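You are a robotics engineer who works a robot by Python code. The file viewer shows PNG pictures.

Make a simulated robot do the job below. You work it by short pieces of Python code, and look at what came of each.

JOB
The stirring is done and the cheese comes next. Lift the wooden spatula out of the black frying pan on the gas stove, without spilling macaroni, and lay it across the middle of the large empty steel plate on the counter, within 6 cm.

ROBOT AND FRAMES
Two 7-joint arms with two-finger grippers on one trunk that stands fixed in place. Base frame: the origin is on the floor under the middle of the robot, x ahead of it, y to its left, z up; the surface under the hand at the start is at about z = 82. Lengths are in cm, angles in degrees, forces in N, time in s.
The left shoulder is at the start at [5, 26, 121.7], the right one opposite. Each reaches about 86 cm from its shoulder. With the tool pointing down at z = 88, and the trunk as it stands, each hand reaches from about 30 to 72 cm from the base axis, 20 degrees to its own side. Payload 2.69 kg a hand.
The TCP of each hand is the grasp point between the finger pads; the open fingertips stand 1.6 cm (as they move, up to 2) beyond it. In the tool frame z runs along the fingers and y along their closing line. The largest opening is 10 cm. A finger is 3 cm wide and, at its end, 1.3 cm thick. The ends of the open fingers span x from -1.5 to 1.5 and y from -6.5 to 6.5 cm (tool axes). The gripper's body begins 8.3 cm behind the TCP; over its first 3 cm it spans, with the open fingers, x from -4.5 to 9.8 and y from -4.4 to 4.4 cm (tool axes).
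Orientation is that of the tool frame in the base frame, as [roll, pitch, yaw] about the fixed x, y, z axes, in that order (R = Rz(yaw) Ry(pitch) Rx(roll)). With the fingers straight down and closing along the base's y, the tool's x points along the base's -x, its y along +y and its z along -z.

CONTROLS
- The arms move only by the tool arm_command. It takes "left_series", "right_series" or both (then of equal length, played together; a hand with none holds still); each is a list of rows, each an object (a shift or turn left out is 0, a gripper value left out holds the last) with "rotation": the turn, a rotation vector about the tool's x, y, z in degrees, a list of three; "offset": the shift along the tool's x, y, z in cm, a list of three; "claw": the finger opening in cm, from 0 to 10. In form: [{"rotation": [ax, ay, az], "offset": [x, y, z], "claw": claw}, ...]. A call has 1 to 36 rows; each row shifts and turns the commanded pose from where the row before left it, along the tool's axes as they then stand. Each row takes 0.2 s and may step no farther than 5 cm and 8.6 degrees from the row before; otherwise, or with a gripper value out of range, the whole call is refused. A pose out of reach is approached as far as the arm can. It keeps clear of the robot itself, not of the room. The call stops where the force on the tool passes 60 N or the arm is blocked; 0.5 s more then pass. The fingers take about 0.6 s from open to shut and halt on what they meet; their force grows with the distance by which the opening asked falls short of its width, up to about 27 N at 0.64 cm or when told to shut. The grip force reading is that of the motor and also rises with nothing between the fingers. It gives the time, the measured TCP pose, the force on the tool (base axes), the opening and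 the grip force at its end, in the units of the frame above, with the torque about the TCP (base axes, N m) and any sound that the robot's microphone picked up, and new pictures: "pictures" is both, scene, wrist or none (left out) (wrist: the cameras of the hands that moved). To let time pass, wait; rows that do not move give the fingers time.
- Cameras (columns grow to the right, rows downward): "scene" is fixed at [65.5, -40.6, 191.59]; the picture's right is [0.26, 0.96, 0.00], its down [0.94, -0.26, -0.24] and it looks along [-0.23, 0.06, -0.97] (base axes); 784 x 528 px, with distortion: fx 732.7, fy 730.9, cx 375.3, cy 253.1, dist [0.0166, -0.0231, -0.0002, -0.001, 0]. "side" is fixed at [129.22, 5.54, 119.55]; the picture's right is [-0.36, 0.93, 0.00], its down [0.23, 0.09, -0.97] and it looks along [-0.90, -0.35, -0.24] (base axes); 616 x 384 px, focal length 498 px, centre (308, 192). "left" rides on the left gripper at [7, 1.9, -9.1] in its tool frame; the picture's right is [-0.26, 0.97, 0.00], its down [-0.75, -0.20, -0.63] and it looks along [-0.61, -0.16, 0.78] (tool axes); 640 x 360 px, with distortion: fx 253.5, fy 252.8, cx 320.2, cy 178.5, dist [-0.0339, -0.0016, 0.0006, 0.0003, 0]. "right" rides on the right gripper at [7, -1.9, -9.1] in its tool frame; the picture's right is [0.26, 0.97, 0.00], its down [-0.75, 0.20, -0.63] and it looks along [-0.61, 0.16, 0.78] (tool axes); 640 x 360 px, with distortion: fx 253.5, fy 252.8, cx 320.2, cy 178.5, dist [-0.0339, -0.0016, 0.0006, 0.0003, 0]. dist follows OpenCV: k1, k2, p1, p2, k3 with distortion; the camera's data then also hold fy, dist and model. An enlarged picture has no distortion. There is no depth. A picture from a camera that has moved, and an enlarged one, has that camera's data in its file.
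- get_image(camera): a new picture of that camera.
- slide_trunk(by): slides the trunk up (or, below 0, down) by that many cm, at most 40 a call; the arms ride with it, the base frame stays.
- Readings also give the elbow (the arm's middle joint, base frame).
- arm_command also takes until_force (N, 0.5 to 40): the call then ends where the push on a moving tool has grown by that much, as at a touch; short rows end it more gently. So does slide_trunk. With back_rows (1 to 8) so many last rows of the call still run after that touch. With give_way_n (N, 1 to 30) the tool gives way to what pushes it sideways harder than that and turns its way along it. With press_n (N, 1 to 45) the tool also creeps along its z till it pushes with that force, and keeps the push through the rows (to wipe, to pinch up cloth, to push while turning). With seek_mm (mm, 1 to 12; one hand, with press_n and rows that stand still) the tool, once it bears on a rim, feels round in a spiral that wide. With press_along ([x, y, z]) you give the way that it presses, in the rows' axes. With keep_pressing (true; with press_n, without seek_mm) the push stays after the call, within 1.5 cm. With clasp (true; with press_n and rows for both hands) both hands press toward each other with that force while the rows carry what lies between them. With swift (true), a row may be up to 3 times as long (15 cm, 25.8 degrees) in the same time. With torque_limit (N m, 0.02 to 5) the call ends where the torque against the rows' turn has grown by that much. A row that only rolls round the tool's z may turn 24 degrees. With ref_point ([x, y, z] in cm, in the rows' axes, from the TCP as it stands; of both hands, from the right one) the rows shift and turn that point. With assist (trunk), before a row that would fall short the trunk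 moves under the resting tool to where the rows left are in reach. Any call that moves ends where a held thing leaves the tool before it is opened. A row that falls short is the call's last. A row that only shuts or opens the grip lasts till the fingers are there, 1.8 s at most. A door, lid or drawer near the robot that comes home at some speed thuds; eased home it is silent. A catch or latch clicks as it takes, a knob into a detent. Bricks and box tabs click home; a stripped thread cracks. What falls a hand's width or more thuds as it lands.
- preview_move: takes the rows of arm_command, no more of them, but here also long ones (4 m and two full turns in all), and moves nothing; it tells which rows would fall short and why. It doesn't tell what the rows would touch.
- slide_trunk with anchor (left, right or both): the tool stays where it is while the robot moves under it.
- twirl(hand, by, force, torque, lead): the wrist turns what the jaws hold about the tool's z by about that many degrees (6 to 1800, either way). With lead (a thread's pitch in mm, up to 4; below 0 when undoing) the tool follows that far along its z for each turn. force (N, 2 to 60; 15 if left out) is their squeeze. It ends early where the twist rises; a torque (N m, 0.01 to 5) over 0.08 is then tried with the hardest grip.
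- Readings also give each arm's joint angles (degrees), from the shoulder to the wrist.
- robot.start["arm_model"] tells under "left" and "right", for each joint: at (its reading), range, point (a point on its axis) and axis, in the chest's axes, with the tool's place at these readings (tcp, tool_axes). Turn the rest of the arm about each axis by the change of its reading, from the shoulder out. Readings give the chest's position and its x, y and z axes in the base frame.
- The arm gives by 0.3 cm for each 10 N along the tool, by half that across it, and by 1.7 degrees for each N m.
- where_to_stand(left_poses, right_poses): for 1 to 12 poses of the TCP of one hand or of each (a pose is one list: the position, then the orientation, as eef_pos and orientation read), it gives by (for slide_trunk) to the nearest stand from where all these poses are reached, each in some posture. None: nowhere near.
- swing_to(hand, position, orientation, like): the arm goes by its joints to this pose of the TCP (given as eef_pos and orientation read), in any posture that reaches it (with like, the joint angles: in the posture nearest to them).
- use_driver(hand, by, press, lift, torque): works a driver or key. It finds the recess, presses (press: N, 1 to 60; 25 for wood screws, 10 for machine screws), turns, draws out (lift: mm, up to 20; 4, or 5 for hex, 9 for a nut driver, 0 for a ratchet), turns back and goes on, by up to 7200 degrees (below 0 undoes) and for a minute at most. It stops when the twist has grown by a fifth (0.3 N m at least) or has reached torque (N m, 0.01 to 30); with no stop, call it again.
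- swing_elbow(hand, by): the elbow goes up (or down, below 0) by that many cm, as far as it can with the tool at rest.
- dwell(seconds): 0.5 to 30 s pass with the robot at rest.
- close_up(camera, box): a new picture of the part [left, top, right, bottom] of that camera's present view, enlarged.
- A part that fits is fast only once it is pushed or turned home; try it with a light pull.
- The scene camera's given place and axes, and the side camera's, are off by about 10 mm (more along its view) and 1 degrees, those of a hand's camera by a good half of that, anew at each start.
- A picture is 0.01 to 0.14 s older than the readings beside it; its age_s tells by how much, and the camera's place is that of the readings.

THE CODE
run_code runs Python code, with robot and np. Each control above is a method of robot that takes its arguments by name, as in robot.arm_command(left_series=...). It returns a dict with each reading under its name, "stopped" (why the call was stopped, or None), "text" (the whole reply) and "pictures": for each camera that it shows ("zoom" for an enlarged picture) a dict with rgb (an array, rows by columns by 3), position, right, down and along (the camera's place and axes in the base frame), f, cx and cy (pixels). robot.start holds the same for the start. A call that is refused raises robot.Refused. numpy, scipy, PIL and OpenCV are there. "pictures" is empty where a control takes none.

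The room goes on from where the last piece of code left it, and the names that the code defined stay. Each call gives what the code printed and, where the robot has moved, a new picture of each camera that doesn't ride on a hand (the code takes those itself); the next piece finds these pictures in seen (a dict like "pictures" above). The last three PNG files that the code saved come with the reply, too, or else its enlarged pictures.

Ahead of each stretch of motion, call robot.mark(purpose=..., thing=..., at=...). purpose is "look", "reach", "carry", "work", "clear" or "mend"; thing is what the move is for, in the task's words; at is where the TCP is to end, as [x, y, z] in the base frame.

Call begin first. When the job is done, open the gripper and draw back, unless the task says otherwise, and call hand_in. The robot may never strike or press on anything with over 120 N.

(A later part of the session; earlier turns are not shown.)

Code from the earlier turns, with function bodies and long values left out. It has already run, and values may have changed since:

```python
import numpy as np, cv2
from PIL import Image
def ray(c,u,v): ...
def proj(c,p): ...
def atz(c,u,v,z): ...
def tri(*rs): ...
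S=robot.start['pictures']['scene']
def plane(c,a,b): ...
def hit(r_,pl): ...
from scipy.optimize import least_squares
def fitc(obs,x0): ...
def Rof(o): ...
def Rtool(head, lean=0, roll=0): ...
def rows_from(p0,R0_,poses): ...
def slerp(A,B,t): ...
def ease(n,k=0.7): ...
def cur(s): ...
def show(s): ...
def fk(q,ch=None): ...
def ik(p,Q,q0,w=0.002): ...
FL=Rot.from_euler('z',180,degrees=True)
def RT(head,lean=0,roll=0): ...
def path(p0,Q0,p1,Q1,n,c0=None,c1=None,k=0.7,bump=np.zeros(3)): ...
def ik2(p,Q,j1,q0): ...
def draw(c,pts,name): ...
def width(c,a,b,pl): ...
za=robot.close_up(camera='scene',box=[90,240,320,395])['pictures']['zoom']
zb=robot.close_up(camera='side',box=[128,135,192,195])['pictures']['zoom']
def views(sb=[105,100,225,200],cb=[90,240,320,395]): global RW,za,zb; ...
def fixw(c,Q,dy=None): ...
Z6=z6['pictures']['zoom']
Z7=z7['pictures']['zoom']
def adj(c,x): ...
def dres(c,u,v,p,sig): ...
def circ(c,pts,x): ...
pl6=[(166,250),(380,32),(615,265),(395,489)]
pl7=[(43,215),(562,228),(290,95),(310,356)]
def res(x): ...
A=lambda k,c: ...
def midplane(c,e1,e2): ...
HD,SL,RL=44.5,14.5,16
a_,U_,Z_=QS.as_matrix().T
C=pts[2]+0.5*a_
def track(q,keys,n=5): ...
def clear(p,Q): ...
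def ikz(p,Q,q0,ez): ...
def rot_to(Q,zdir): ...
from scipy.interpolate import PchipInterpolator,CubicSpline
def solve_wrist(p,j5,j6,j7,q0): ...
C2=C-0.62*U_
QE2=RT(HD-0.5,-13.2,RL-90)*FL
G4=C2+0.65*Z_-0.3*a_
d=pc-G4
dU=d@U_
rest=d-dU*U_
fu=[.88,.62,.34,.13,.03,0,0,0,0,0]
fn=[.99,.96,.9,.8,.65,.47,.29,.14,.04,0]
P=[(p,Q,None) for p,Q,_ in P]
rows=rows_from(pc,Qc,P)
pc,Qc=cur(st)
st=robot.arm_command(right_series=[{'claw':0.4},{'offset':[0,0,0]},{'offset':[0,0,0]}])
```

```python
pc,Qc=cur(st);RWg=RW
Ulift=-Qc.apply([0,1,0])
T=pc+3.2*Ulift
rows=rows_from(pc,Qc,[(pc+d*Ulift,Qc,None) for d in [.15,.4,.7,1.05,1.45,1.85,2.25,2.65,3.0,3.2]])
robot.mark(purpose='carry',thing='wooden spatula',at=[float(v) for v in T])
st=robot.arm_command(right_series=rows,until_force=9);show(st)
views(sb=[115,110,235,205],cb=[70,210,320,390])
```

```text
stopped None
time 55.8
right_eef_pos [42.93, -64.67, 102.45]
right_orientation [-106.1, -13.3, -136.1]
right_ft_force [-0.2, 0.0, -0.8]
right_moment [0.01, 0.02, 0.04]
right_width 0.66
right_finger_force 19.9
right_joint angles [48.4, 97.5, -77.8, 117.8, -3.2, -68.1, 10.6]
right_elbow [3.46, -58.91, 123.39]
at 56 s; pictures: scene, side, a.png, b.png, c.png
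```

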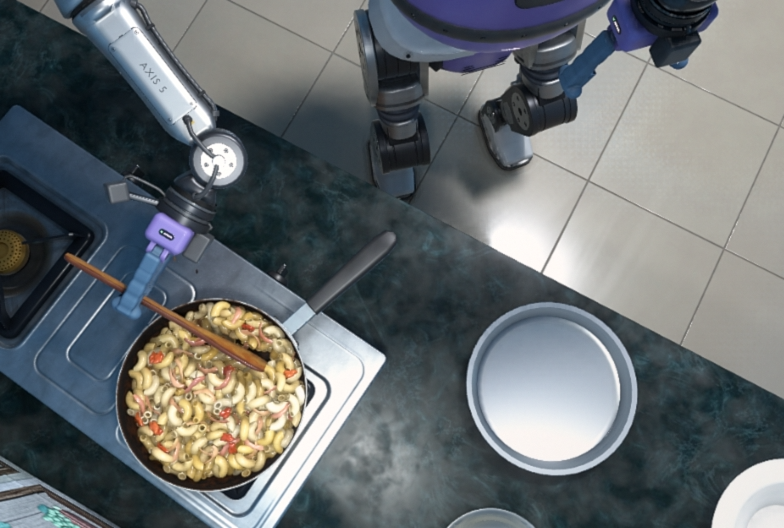

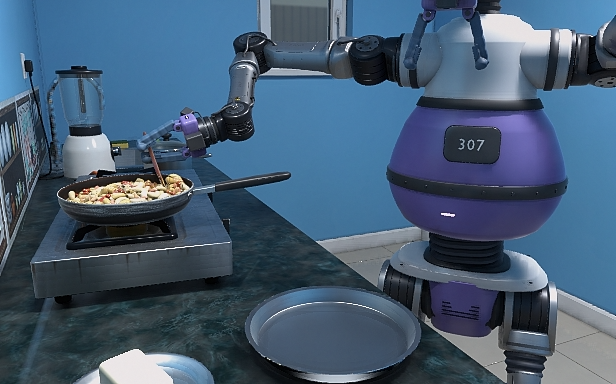

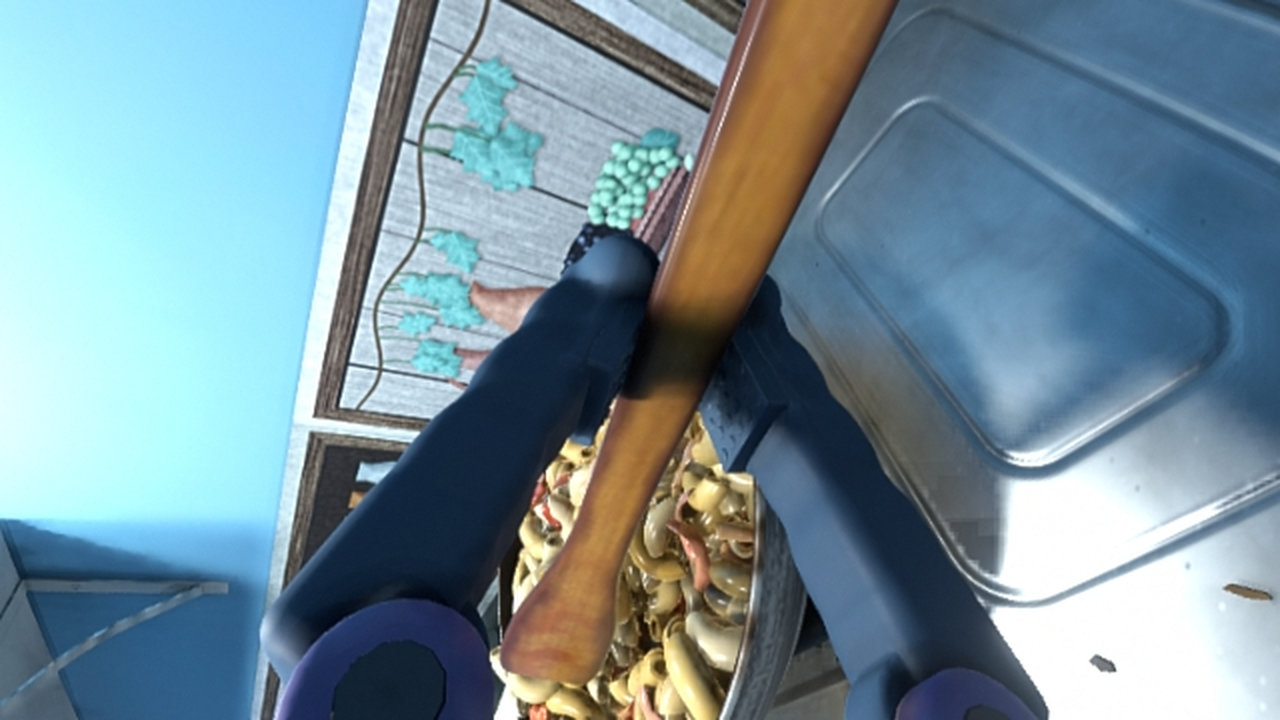

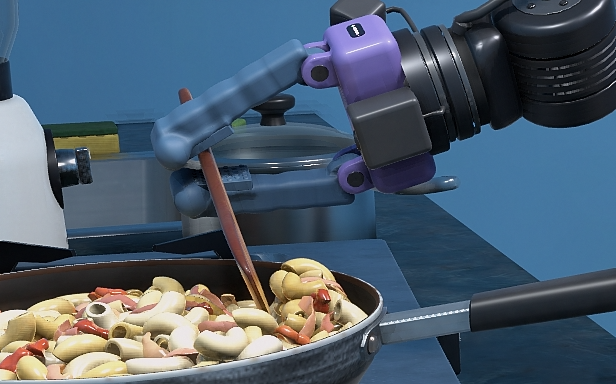

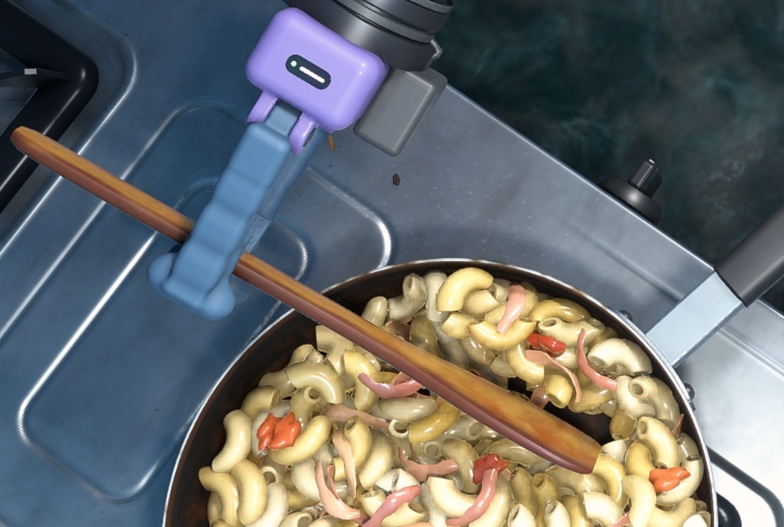

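```python
pc,Qc=cur(st)
HP=44.0;hp=np.array([np.cos(np.radians(HP)),np.sin(np.radians(HP)),0])
PLC=np.array([67.3,-14.2,0]);QP=RT(HP,0,0)*FL
hover=PLC-4.45*hp+[0,0,91.5]
kp=np.array([pc,pc+3.2*Ulift,[45.3,-62.5,109.3],[50,-50,110.5],[57,-33,106.5],[62.5,-21,98],hover])
sk=np.r_[0,np.cumsum(np.linalg.norm(np.diff(kp,axis=0),axis=1))]
spl=PchipInterpolator(sk,kp);print(sk)
w=np.array([.4,.8,1.1,1.3,1.5,1.8,2.2,2.6,3,3.4,3.7,3.9,4,4,4,4,3.9,3.7,3.4,3,2.6,2.1,1.6,1.1,.6,.25]);sN=np.cumsum(w)/w.sum()*sk[-1]
sm=lambda t:(lambda u:u*u*(3-2*u))(np.clip(t,0,1))
P=[]
for s in sN:
    lean=-13.2*(1-sm(s/16));roll=-74*(1-sm((s-6)/50))
    P.append((spl(s),RT(HP,lean,roll)*FL,None))
rows=rows_from(pc,Qc,P)
print(max(np.linalg.norm(x['rotation']) for x in rows),max(np.linalg.norm(x['offset']) for x in rows))
spat=np.array([[9.6,0,-.65],[-18.5,2.7,-.65],[-18.5,-2.7,-.65],[-11,2.7,-.65]])
for p,Q,_ in P[::2]: print(p,(p+Q.apply(spat))[1],round((p+Q.apply(spat))[:,2].min(),1),[float(v) for v in clear(p,Q)][1:])
print(robot.preview_move(right_series=rows_from(pc,Qc,P+[(hover-[0,0,7.5],QP,None)]))['text'])
qs,w_=track(np.array(st['right_joint angles']),[(p,Q) for p,Q,_ in P]+[(hover-[0,0,7.5],QP)],1)
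for q in qs[::3]+qs[-1:]: print(np.round(q),fk(q)[2][3])
```

```text
[ 0.    3.2   7.87 21.28 40.1  55.8  63.45]
8.789233579302202 4.051803380911552
[ 43.08 -64.72 102.84] [ 54.69 -51.61  96.27] 96.3 [1.2, 12.4, 99.5]
[ 43.75 -64.82 104.62] [ 55.41 -51.65  98.27] 98.3 [2.0, 12.3, 101.3]
[ 44.55 -64.29 107.3 ] [ 56.4  -50.95 101.69] 101.7 [4.6, 12.4, 104.1]
[ 45.65 -61.72 109.5 ] [ 57.77 -48.08 105.4 ] 105.4 [6.9, 11.8, 106.4]
[ 47.55 -56.75 110.21] [ 59.73 -42.75 107.85] 107.9 [7.6, 10.5, 107.1]
[ 50.13 -49.68 110.5 ] [ 62.03 -35.38 108.59] 108.6 [7.8, 8.6, 107.3]
[ 53.04 -42.41 109.51] [ 64.62 -27.78 108.26] 108.3 [8.2, 7.3, 106.4]
[ 56.02 -35.27 107.33] [ 67.42 -20.45 106.87] 106.9 [10.9, 8.5, 104.5]
[ 58.94 -28.71 104.41] [ 70.32 -13.87 104.64] 104.6 [15.7, 10.2, 102.1]
[ 61.48 -23.25 100.33] [ 72.9   -8.45 100.93] 100.9 [16.0, 10.3, 98.3]
[ 63.   -19.87  96.49] [74.43 -5.08 97.14] 97.1 [17.6, 11.5, 94.5]
[ 63.76 -18.1   93.31] [75.19 -3.3  93.96] 94.0 [18.9, 12.8, 91.3]
[ 64.06 -17.39  91.74] [75.49 -2.6  92.39] 92.4 [19.6, 13.6, 89.7]
every row is in reach
[ 49.  97. -78. 118.  -3. -68.  10.] [  3.69 -59.05 123.51]
[ 51.  98. -74. 118.   2. -67.   6.] [  3.25 -59.   123.89]
[ 55.  97. -70. 122.   9. -71.   4.] [  3.75 -59.05 123.5 ]
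[ 61.  84. -64. 124.  23. -85.  -2.] [  9.98 -58.71 120.04]
[  70.   62.  -60.  112.   44. -104.   -7.] [ 21.49 -54.33 116.91]
[  73.   42.  -57.   90.   60. -109.   -8.] [ 29.98 -46.73 115.13]
[  72.   26.  -58.   68.   64. -105.  -10.] [ 34.37 -38.83 113.39]
[ 70.  17. -60.  56.  61. -98. -12.] [ 35.53 -34.2  111.89]
[ 69.  14. -62.  51.  60. -94. -13.] [ 35.71 -32.28 111.07]
[ 65.  10. -63.  42.  58. -85. -17.] [ 35.05 -30.21 108.5 ]
at 56 s; pictures: scene, side
```

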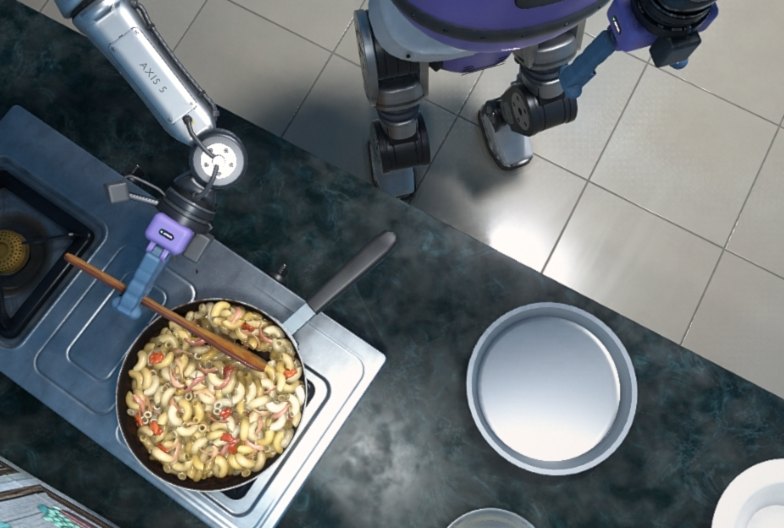

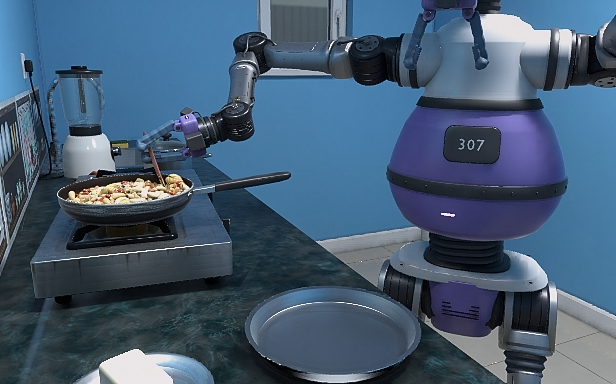

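```python
w=np.array([.4,.7,1.0,1.2,1.4,1.6,1.9,2.2,2.5,2.8,3.0,3.2,3.3,3.3,3.3,3.3,3.3,3.3,3.2,3.1,2.9,2.6,2.3,1.9,1.5,1.1,.6,.25]);sN=np.cumsum(w)/w.sum()*sk[-1]
P=[(spl(s),RT(HP,-13.2*(1-sm(s/16)),-74*(1-sm((s-6)/52)))*FL,None) for s in sN]
rows=rows_from(pc,Qc,P)
print(max(np.linalg.norm(x['rotation']) for x in rows),max(np.linalg.norm(x['offset']) for x in rows))
pv=robot.preview_move(right_series=rows)['text'];print(pv)
assert 'every row' in pv
robot.mark(purpose='carry',thing='wooden spatula',at=[float(v) for v in hover])
st=robot.arm_command(right_series=rows);show(st)
views(sb=[215,215,455,384],cb=[410,250,700,500])
```

```text
7.293118819024966 3.4975260551923615
every row is in reach
stopped None
time 61.7
right_eef_pos [64.0, -17.17, 91.62]
right_orientation [-179.8, -0.1, -135.7]
right_ft_force [-0.3, 0.7, 0.0]
right_moment [-0.01, 0.01, -0.01]
right_width 0.66
right_finger_force 19.8
right_joint angles [71.1, 15.0, -66.7, 51.5, 64.3, -92.3, -11.9]
right_elbow [36.03, -33.04, 111.83]
at 62 s; pictures: scene, side, a.png, b.png, c.png
```

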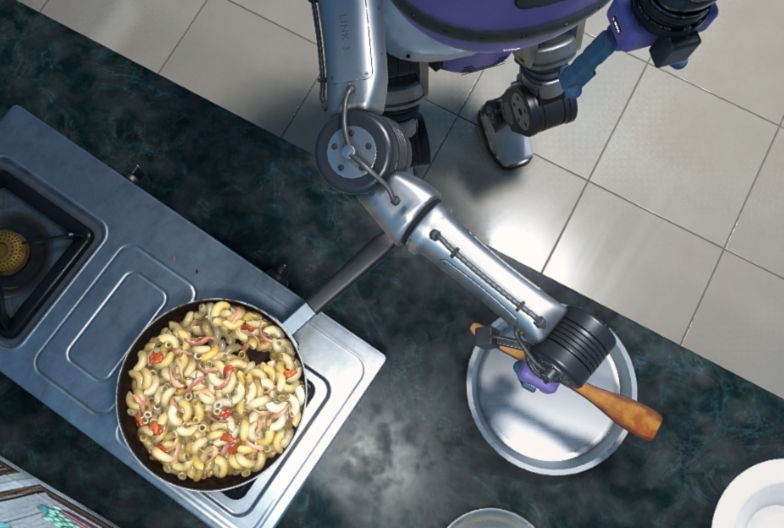

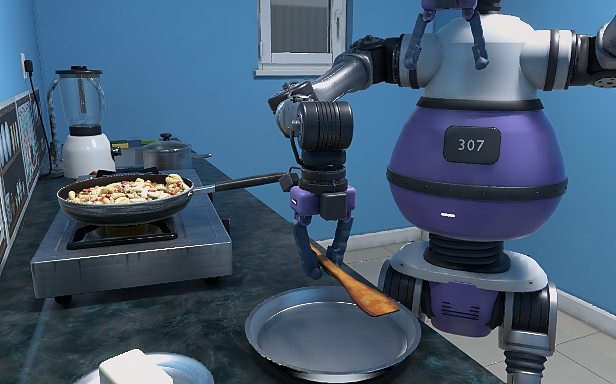

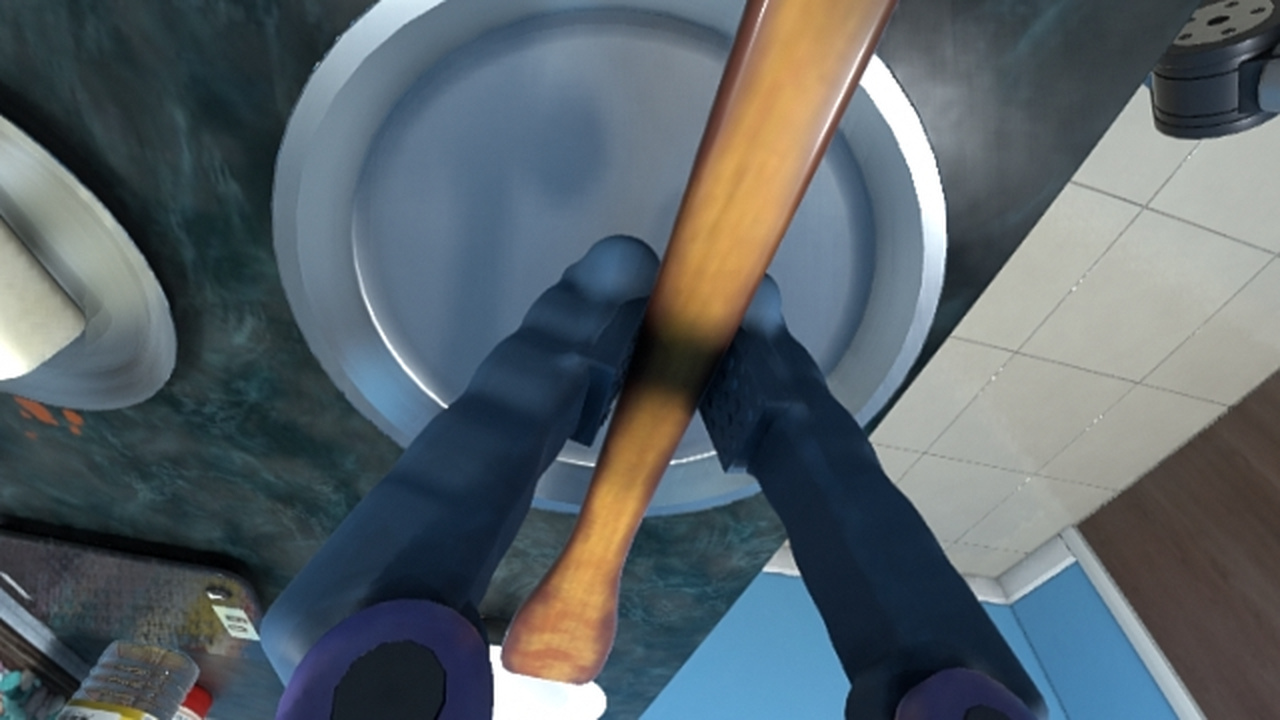

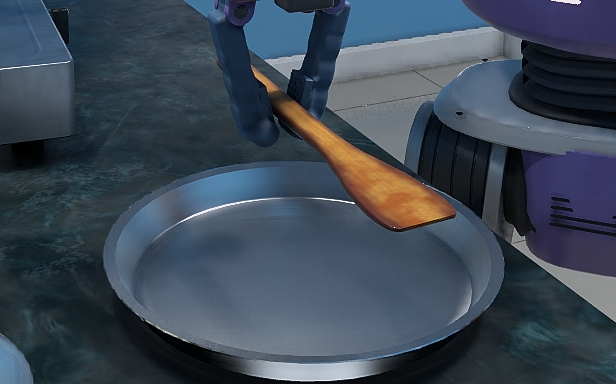

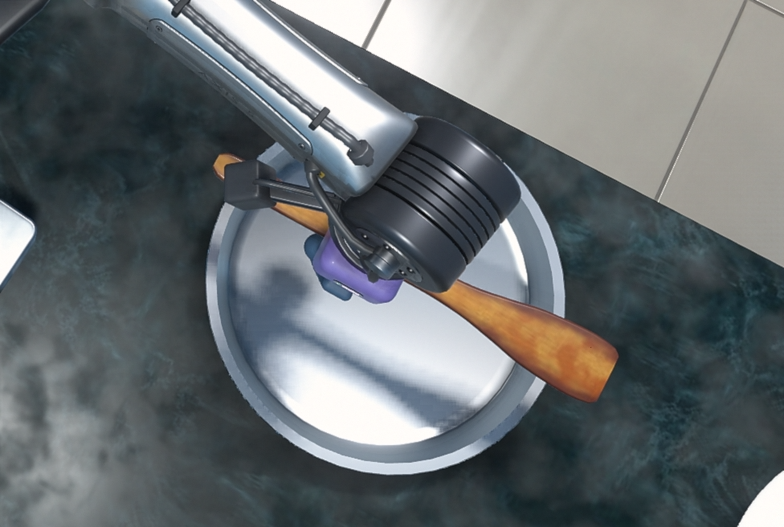

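```python
pc,Qc=cur(st)
cR=A('R',RW);cS=A('S',za);cD=A('D',zb)
for nm,o in {'tipA':[(cS,619,353),(cD,456,213),(cR,296,341)],'tipB':[(cS,597,402),(cD,398,229),(cR,253,333)],'end':[(cS,215,162),(cD,218,58)]}.items():
    e,r_=tri(*[ray(c,u,v) for c,u,v in o]);print(nm,e,r_,Qc.inv().apply(e-pc))
    if len(o)==3:
        e,r_=tri(*[ray(c,u,v) for c,u,v in o[:2]]);print('  S+D',e,r_)
rimP=[(u/2,v/2) for u,v in [(378,2),(305,90),(272,205),(295,320),(400,443),(560,511),(660,516),(750,494),(880,415),(935,305),(946,220),(925,125),(880,57)]]
print('rim R+S+D',fitc([(cR,rimP),(A('S',Z6),pl6),(A('D',Z7),pl7)],[67,-14,85,12.3]))
for z in (84.4,84.9,85.4):
    p=np.array([atz(cR,u,v,z)[:2] for u,v in rimP]);s=least_squares(lambda x:np.linalg.norm(p-x[:2],axis=1)-x[2],[67,-14,12]);print(z,s.x,np.abs(s.fun).max())
floorP=[(u/2,v/2) for u,v in [(620,8),(480,38),(385,120),(352,220),(375,320),(445,405),(575,462),(690,458),(830,375),(875,240),(850,145)]]
print('floor',fitc([(cR,floorP),(A('S',Z6),[(194,260),(383,69),(571,265),(385,451)]),(A('D',Z7),[(300,144),(80,250),(521,262)])],[67,-14,82.5,10.3]))
zs=robot.close_up(camera='side',box=[200,70,400,230])['pictures']['zoom'];Image.fromarray(zs['rgb']).save('a.png')
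zl=robot.get_image(camera='left')['pictures']['left'];Image.fromarray(zl['rgb']).resize((1280,720),Image.LANCZOS).save('b.png')
```

```text
tipA [75.61 -3.2  92.76] [0.09, 0.1, 0.09] [-18.06   1.89  -1.18]
  S+D [75.69 -3.23 92.84] [0.06, 0.06]
tipB [78.18 -5.69 92.59] [0.19, 0.07, 0.2] [-18.17  -1.69  -1.  ]
  S+D [78.14 -5.63 92.68] [0.1, 0.1]
end [ 57.07 -24.07  92.34] [0.22, 0.22] [ 9.78 -0.1  -0.7 ]
rim R+S+D (array([ 68.02, -14.14,  84.9 ,  12.36]), array([ 0.05,  0.04,  0.11,  0.13, -0.03, -0.03, -0.01, -0.14,  0.06,
       -0.18, -0.1 ,  0.  , -0.03, -0.06,  0.18,  0.03, -0.14, -0.05,
        0.13,  0.03, -0.03]))
84.4 [ 68.29 -13.94  12.74] 0.19959555801169415
84.9 [ 68.07 -14.23  12.35] 0.1935225015508717
85.4 [ 67.84 -14.52  11.96] 0.1874494450404729
floor (array([ 68.  , -14.12,  82.83,  10.6 ]), array([ 0.  , -0.01,  0.07,  0.14,  0.08,  0.02, -0.02, -0.1 , -0.04,
       -0.08, -0.03, -0.11,  0.13,  0.04, -0.21, -0.04,  0.03,  0.08]))
at 62 s; pictures: a.png, b.png
```

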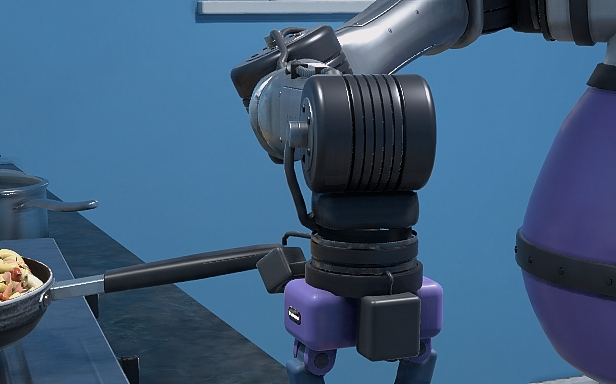

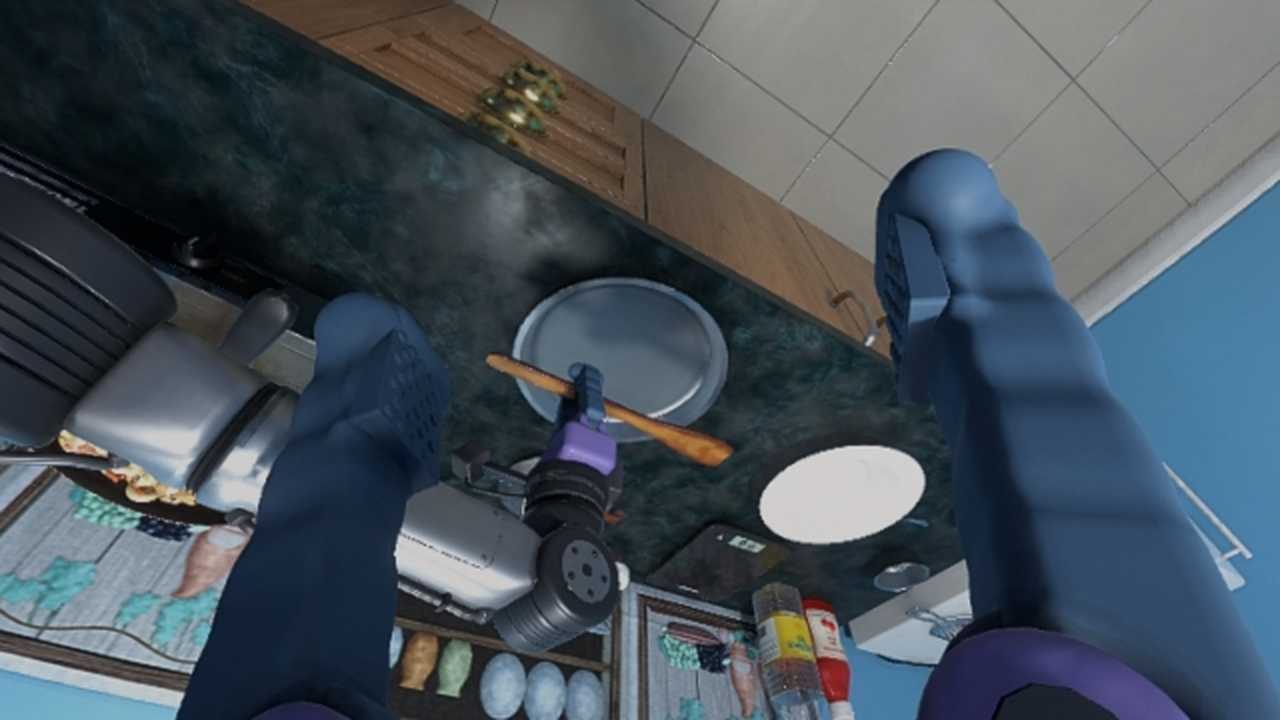

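```python
pc,Qc=cur(st)
PLC=np.array([68.0,-14.15,0]);hp=-Qc.apply([1,0,0]);hp[2]=0
TP=PLC-4.15*hp+[0,0,84.9]
QP=RT(44.3,0,0)*FL
d=TP-pc
fz=[.05,.12,.195,.27,.345,.42,.495,.57,.645,.72,.79,.86,.92,.965,1];fx=[.1,.25,.45,.65,.82,.94,1,1,1,1,1,1,1,1,1]
P=[(pc+d*[x_,x_,z_],slerp(Qc,QP,x_),None) for x_,z_ in zip(fx,fz)]
rows=rows_from(pc,Qc,P)
print(TP,robot.preview_move(right_series=rows)['text'])
robot.mark(purpose='carry',thing='wooden spatula',at=[float(v) for v in TP])
st=robot.arm_command(right_series=rows,until_force=3);show(st)
views(sb=[215,215,455,384],cb=[410,250,700,500])
```

```text
[ 65.03 -17.05  84.9 ] every row is in reach
stopped None
time 65.1
right_eef_pos [64.89, -17.17, 84.87]
right_orientation [-180.0, 0.2, -135.8]
right_ft_force [-0.5, 0.1, -0.1]
right_moment [-0.02, 0.03, 0.01]
right_width 0.66
right_finger_force 19.6
right_joint angles [68.4, 10.0, -69.6, 39.0, 64.2, -83.1, -17.5]
right_elbow [35.59, -29.79, 109.82]
at 65 s; pictures: scene, side, a.png, b.png, c.png
```

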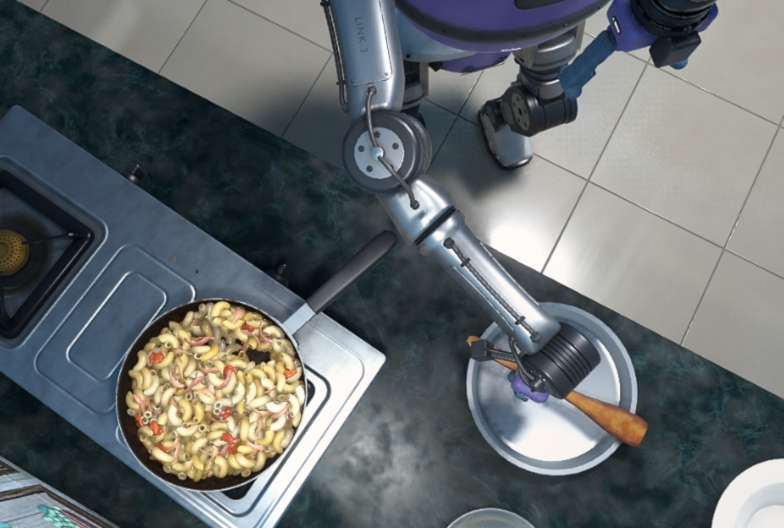

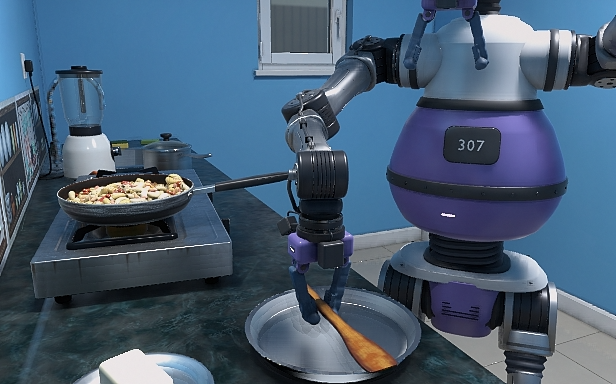

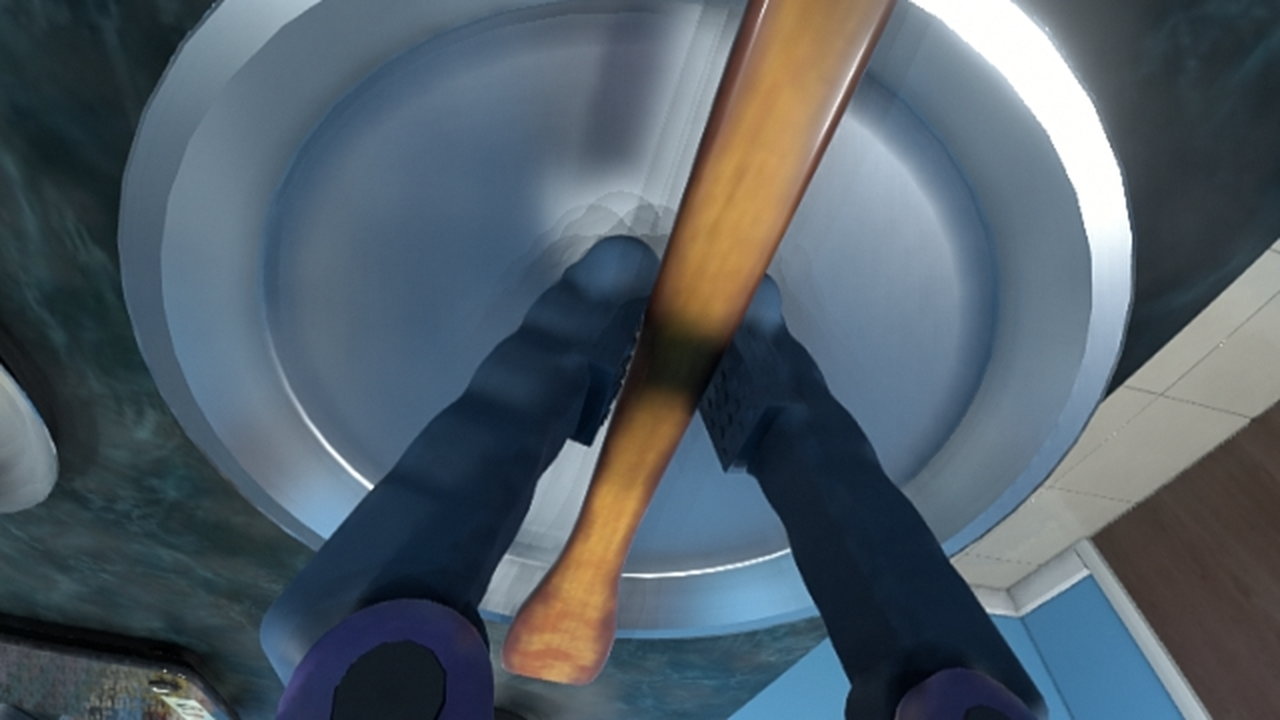

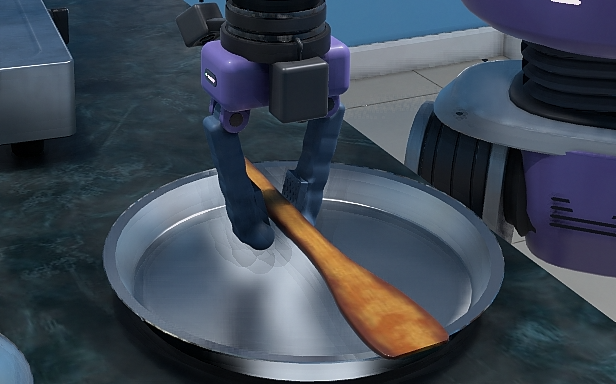

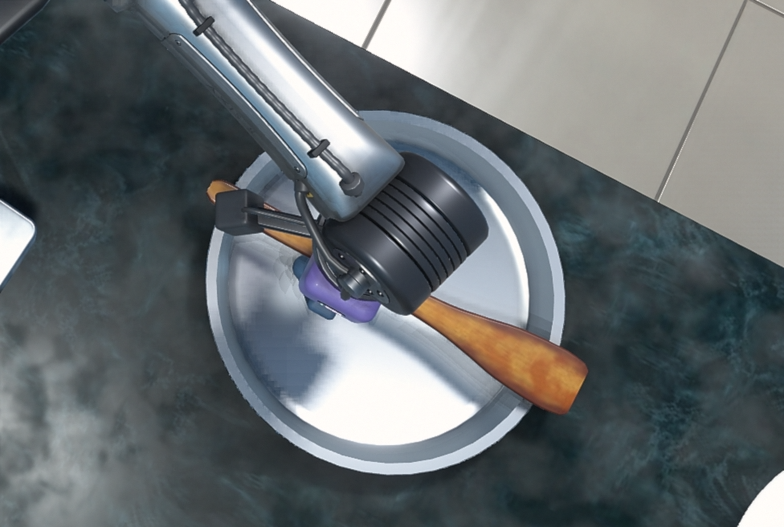

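```python
pc,Qc=cur(st)
TE=np.array([58.5,-25,104.0])
P=[(pc,Qc,1.1),(pc,Qc,1.6),(pc,Qc,2.3),(pc,Qc,3.3),(pc+[0,0,.2],Qc,4.3),(pc+[0,0,.8],Qc,5)]
for z_,f,c in [(2,0,5.8),(3.8,0,6.6),(6,.04,7.5),(8.6,.14,8.5),(11.3,.3,9.5),(13.9,.5,10),(16.1,.7,10),(17.8,.87,10),(18.8,.97,10),(19.1,1,10)]:
    P.append((pc+(TE-pc)*[f,f,0]+[0,0,z_],Qc,c))
rows=rows_from(pc,Qc,P)
pv=robot.preview_move(right_series=rows)['text'];print(pv);assert 'every row' in pv
robot.mark(purpose='clear',thing='wooden spatula',at=[float(v) for v in TE])
st=robot.arm_command(right_series=rows);show(st);print(st['text'][-200:])
views(sb=[215,215,455,384],cb=[410,250,700,500])
```

```text
every row is in reach
stopped None
time 69.6
right_eef_pos [58.94, -25.01, 103.96]
right_orientation [179.7, 0.0, -135.7]
right_ft_force [0.1, 0.8, 0.0]
right_moment [-0.02, 0.01, 0.01]
right_width 9.96
right_finger_force 0.0
right_joint angles [78.9, 33.5, -66.0, 75.3, 76.4, -104.5, -6.1]
right_elbow [33.28, -42.61, 116.77]
urn about the tool's z of: [180.0, -160.0]
trunk travel left (down, up): [-27.2, 5.0]
chest position: [0.12, 0.05, 121.53]
chest axes: [[1.0, 0.0, -0.0001], [0.0, 1.0, 0.0001], [0.0001, -0.0001, 1.0]]
at 70 s; pictures: scene, side, a.png, b.png, c.png
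```

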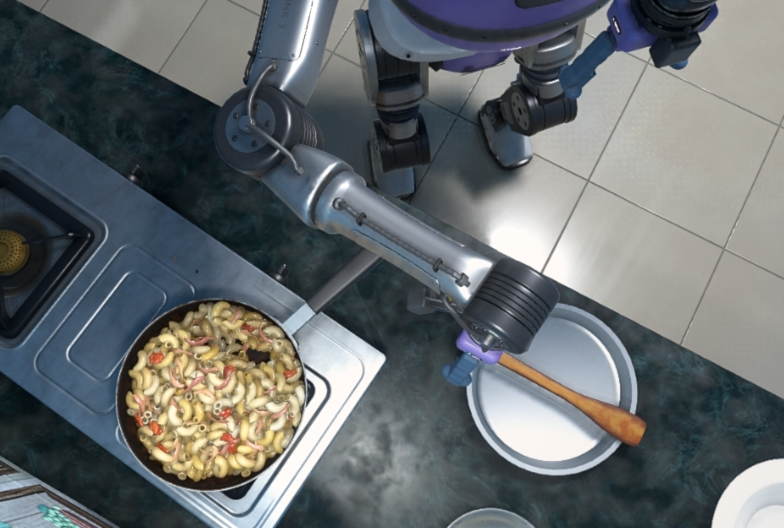

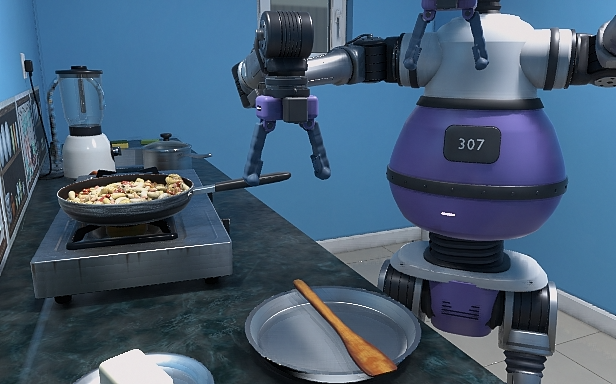

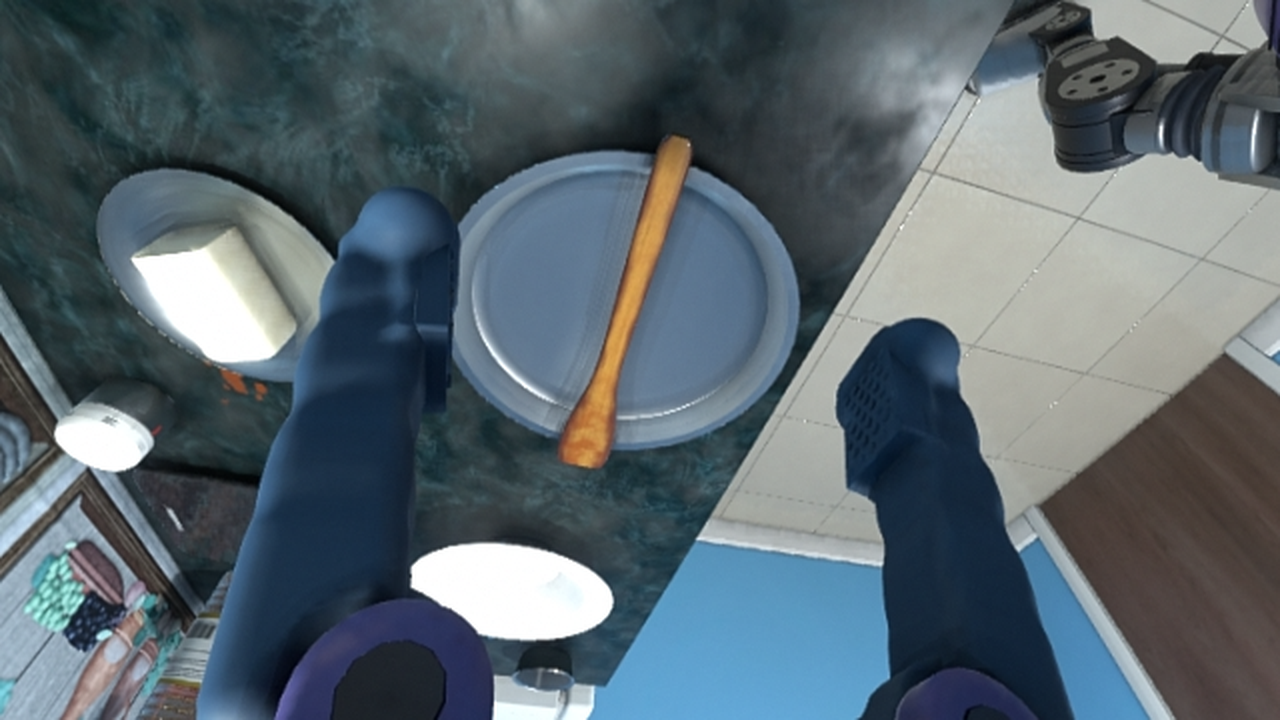

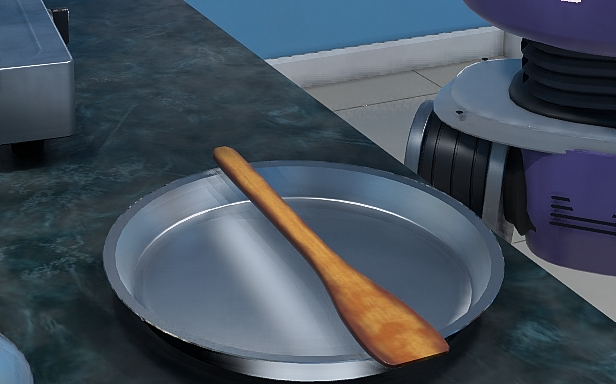

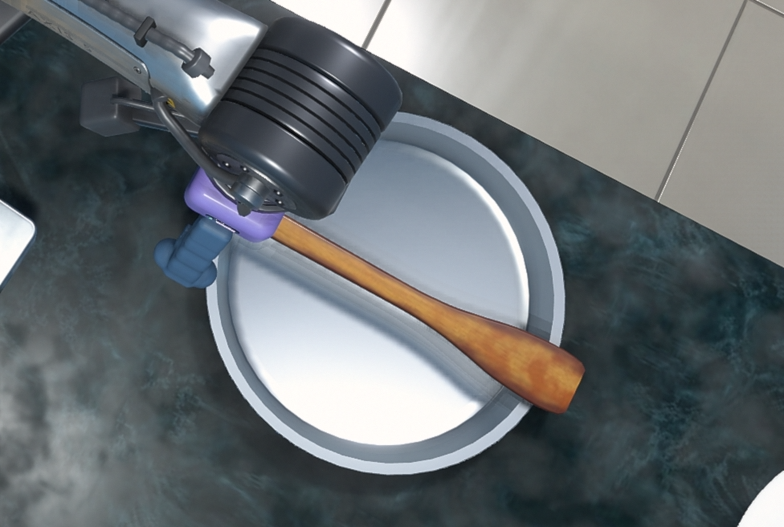

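```python
cR=A('R',RW);cD=A('D',zb)
e1,_=tri(ray(cR,339,68),ray(cD,219,149));e2,_=tri(ray(cR,291,233),ray(cD,421,357))
print(e1,e2,(e1+e2)/2,np.linalg.norm(((e1+e2)/2-PLC)[:2]))
zp=robot.close_up(camera='scene',box=[40,230,440,528])['pictures']['zoom'];Image.fromarray(zp['rgb']).save('a.png')
zq=robot.close_up(camera='side',box=[10,140,320,340])['pictures']['zoom'];Image.fromarray(zq['rgb']).save('b.png')
now=robot.get_image(camera='scene')['pictures']['scene']['rgb'].astype(int)
Image.fromarray(np.clip(np.abs(now-S['rgb'].astype(int))*3,0,255).astype('uint8')).save('c.png')
```

```text
[ 58.13 -23.86  85.6 ] [77.88 -4.26 85.56] [ 68.   -14.06  85.58] 0.08640455492904382
at 70 s; pictures: a.png, b.png, c.png
```

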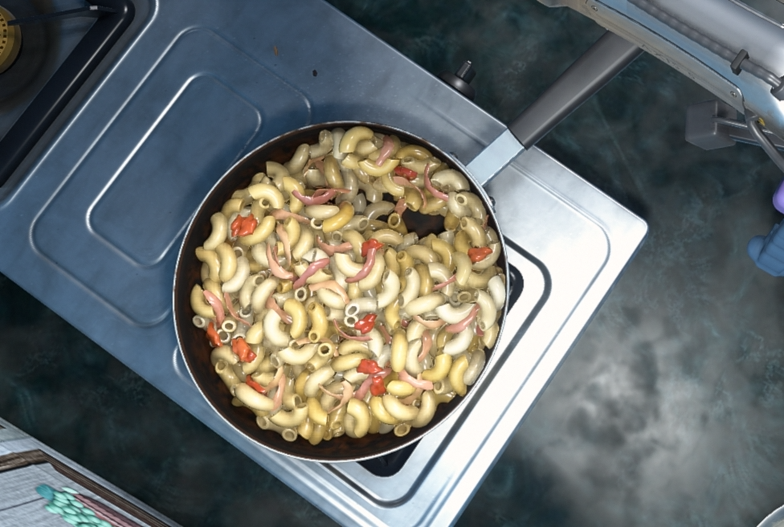

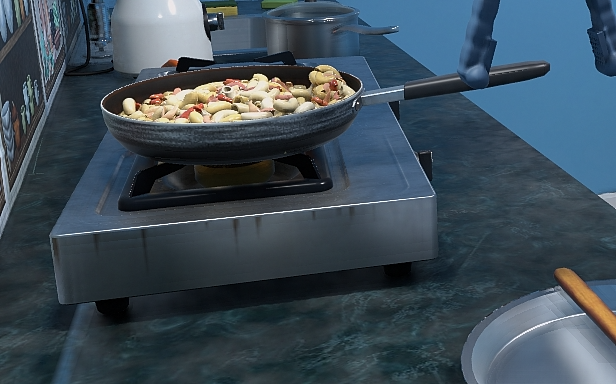

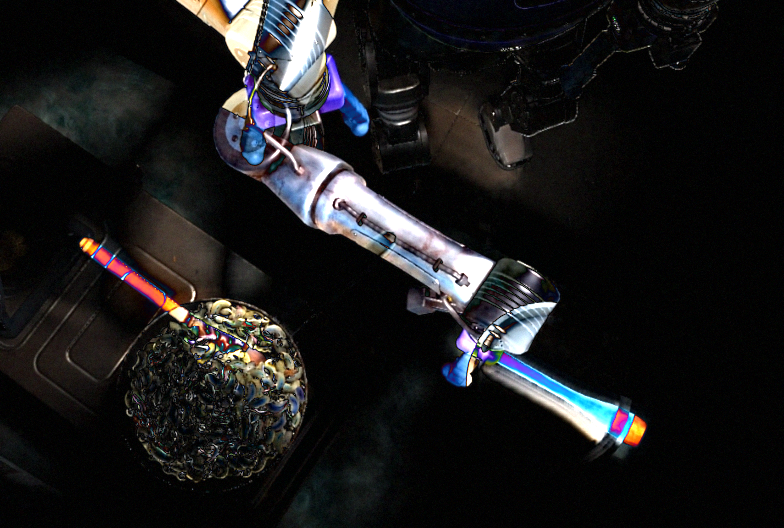

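Request:
hand_in()

```text
Handed in.
```

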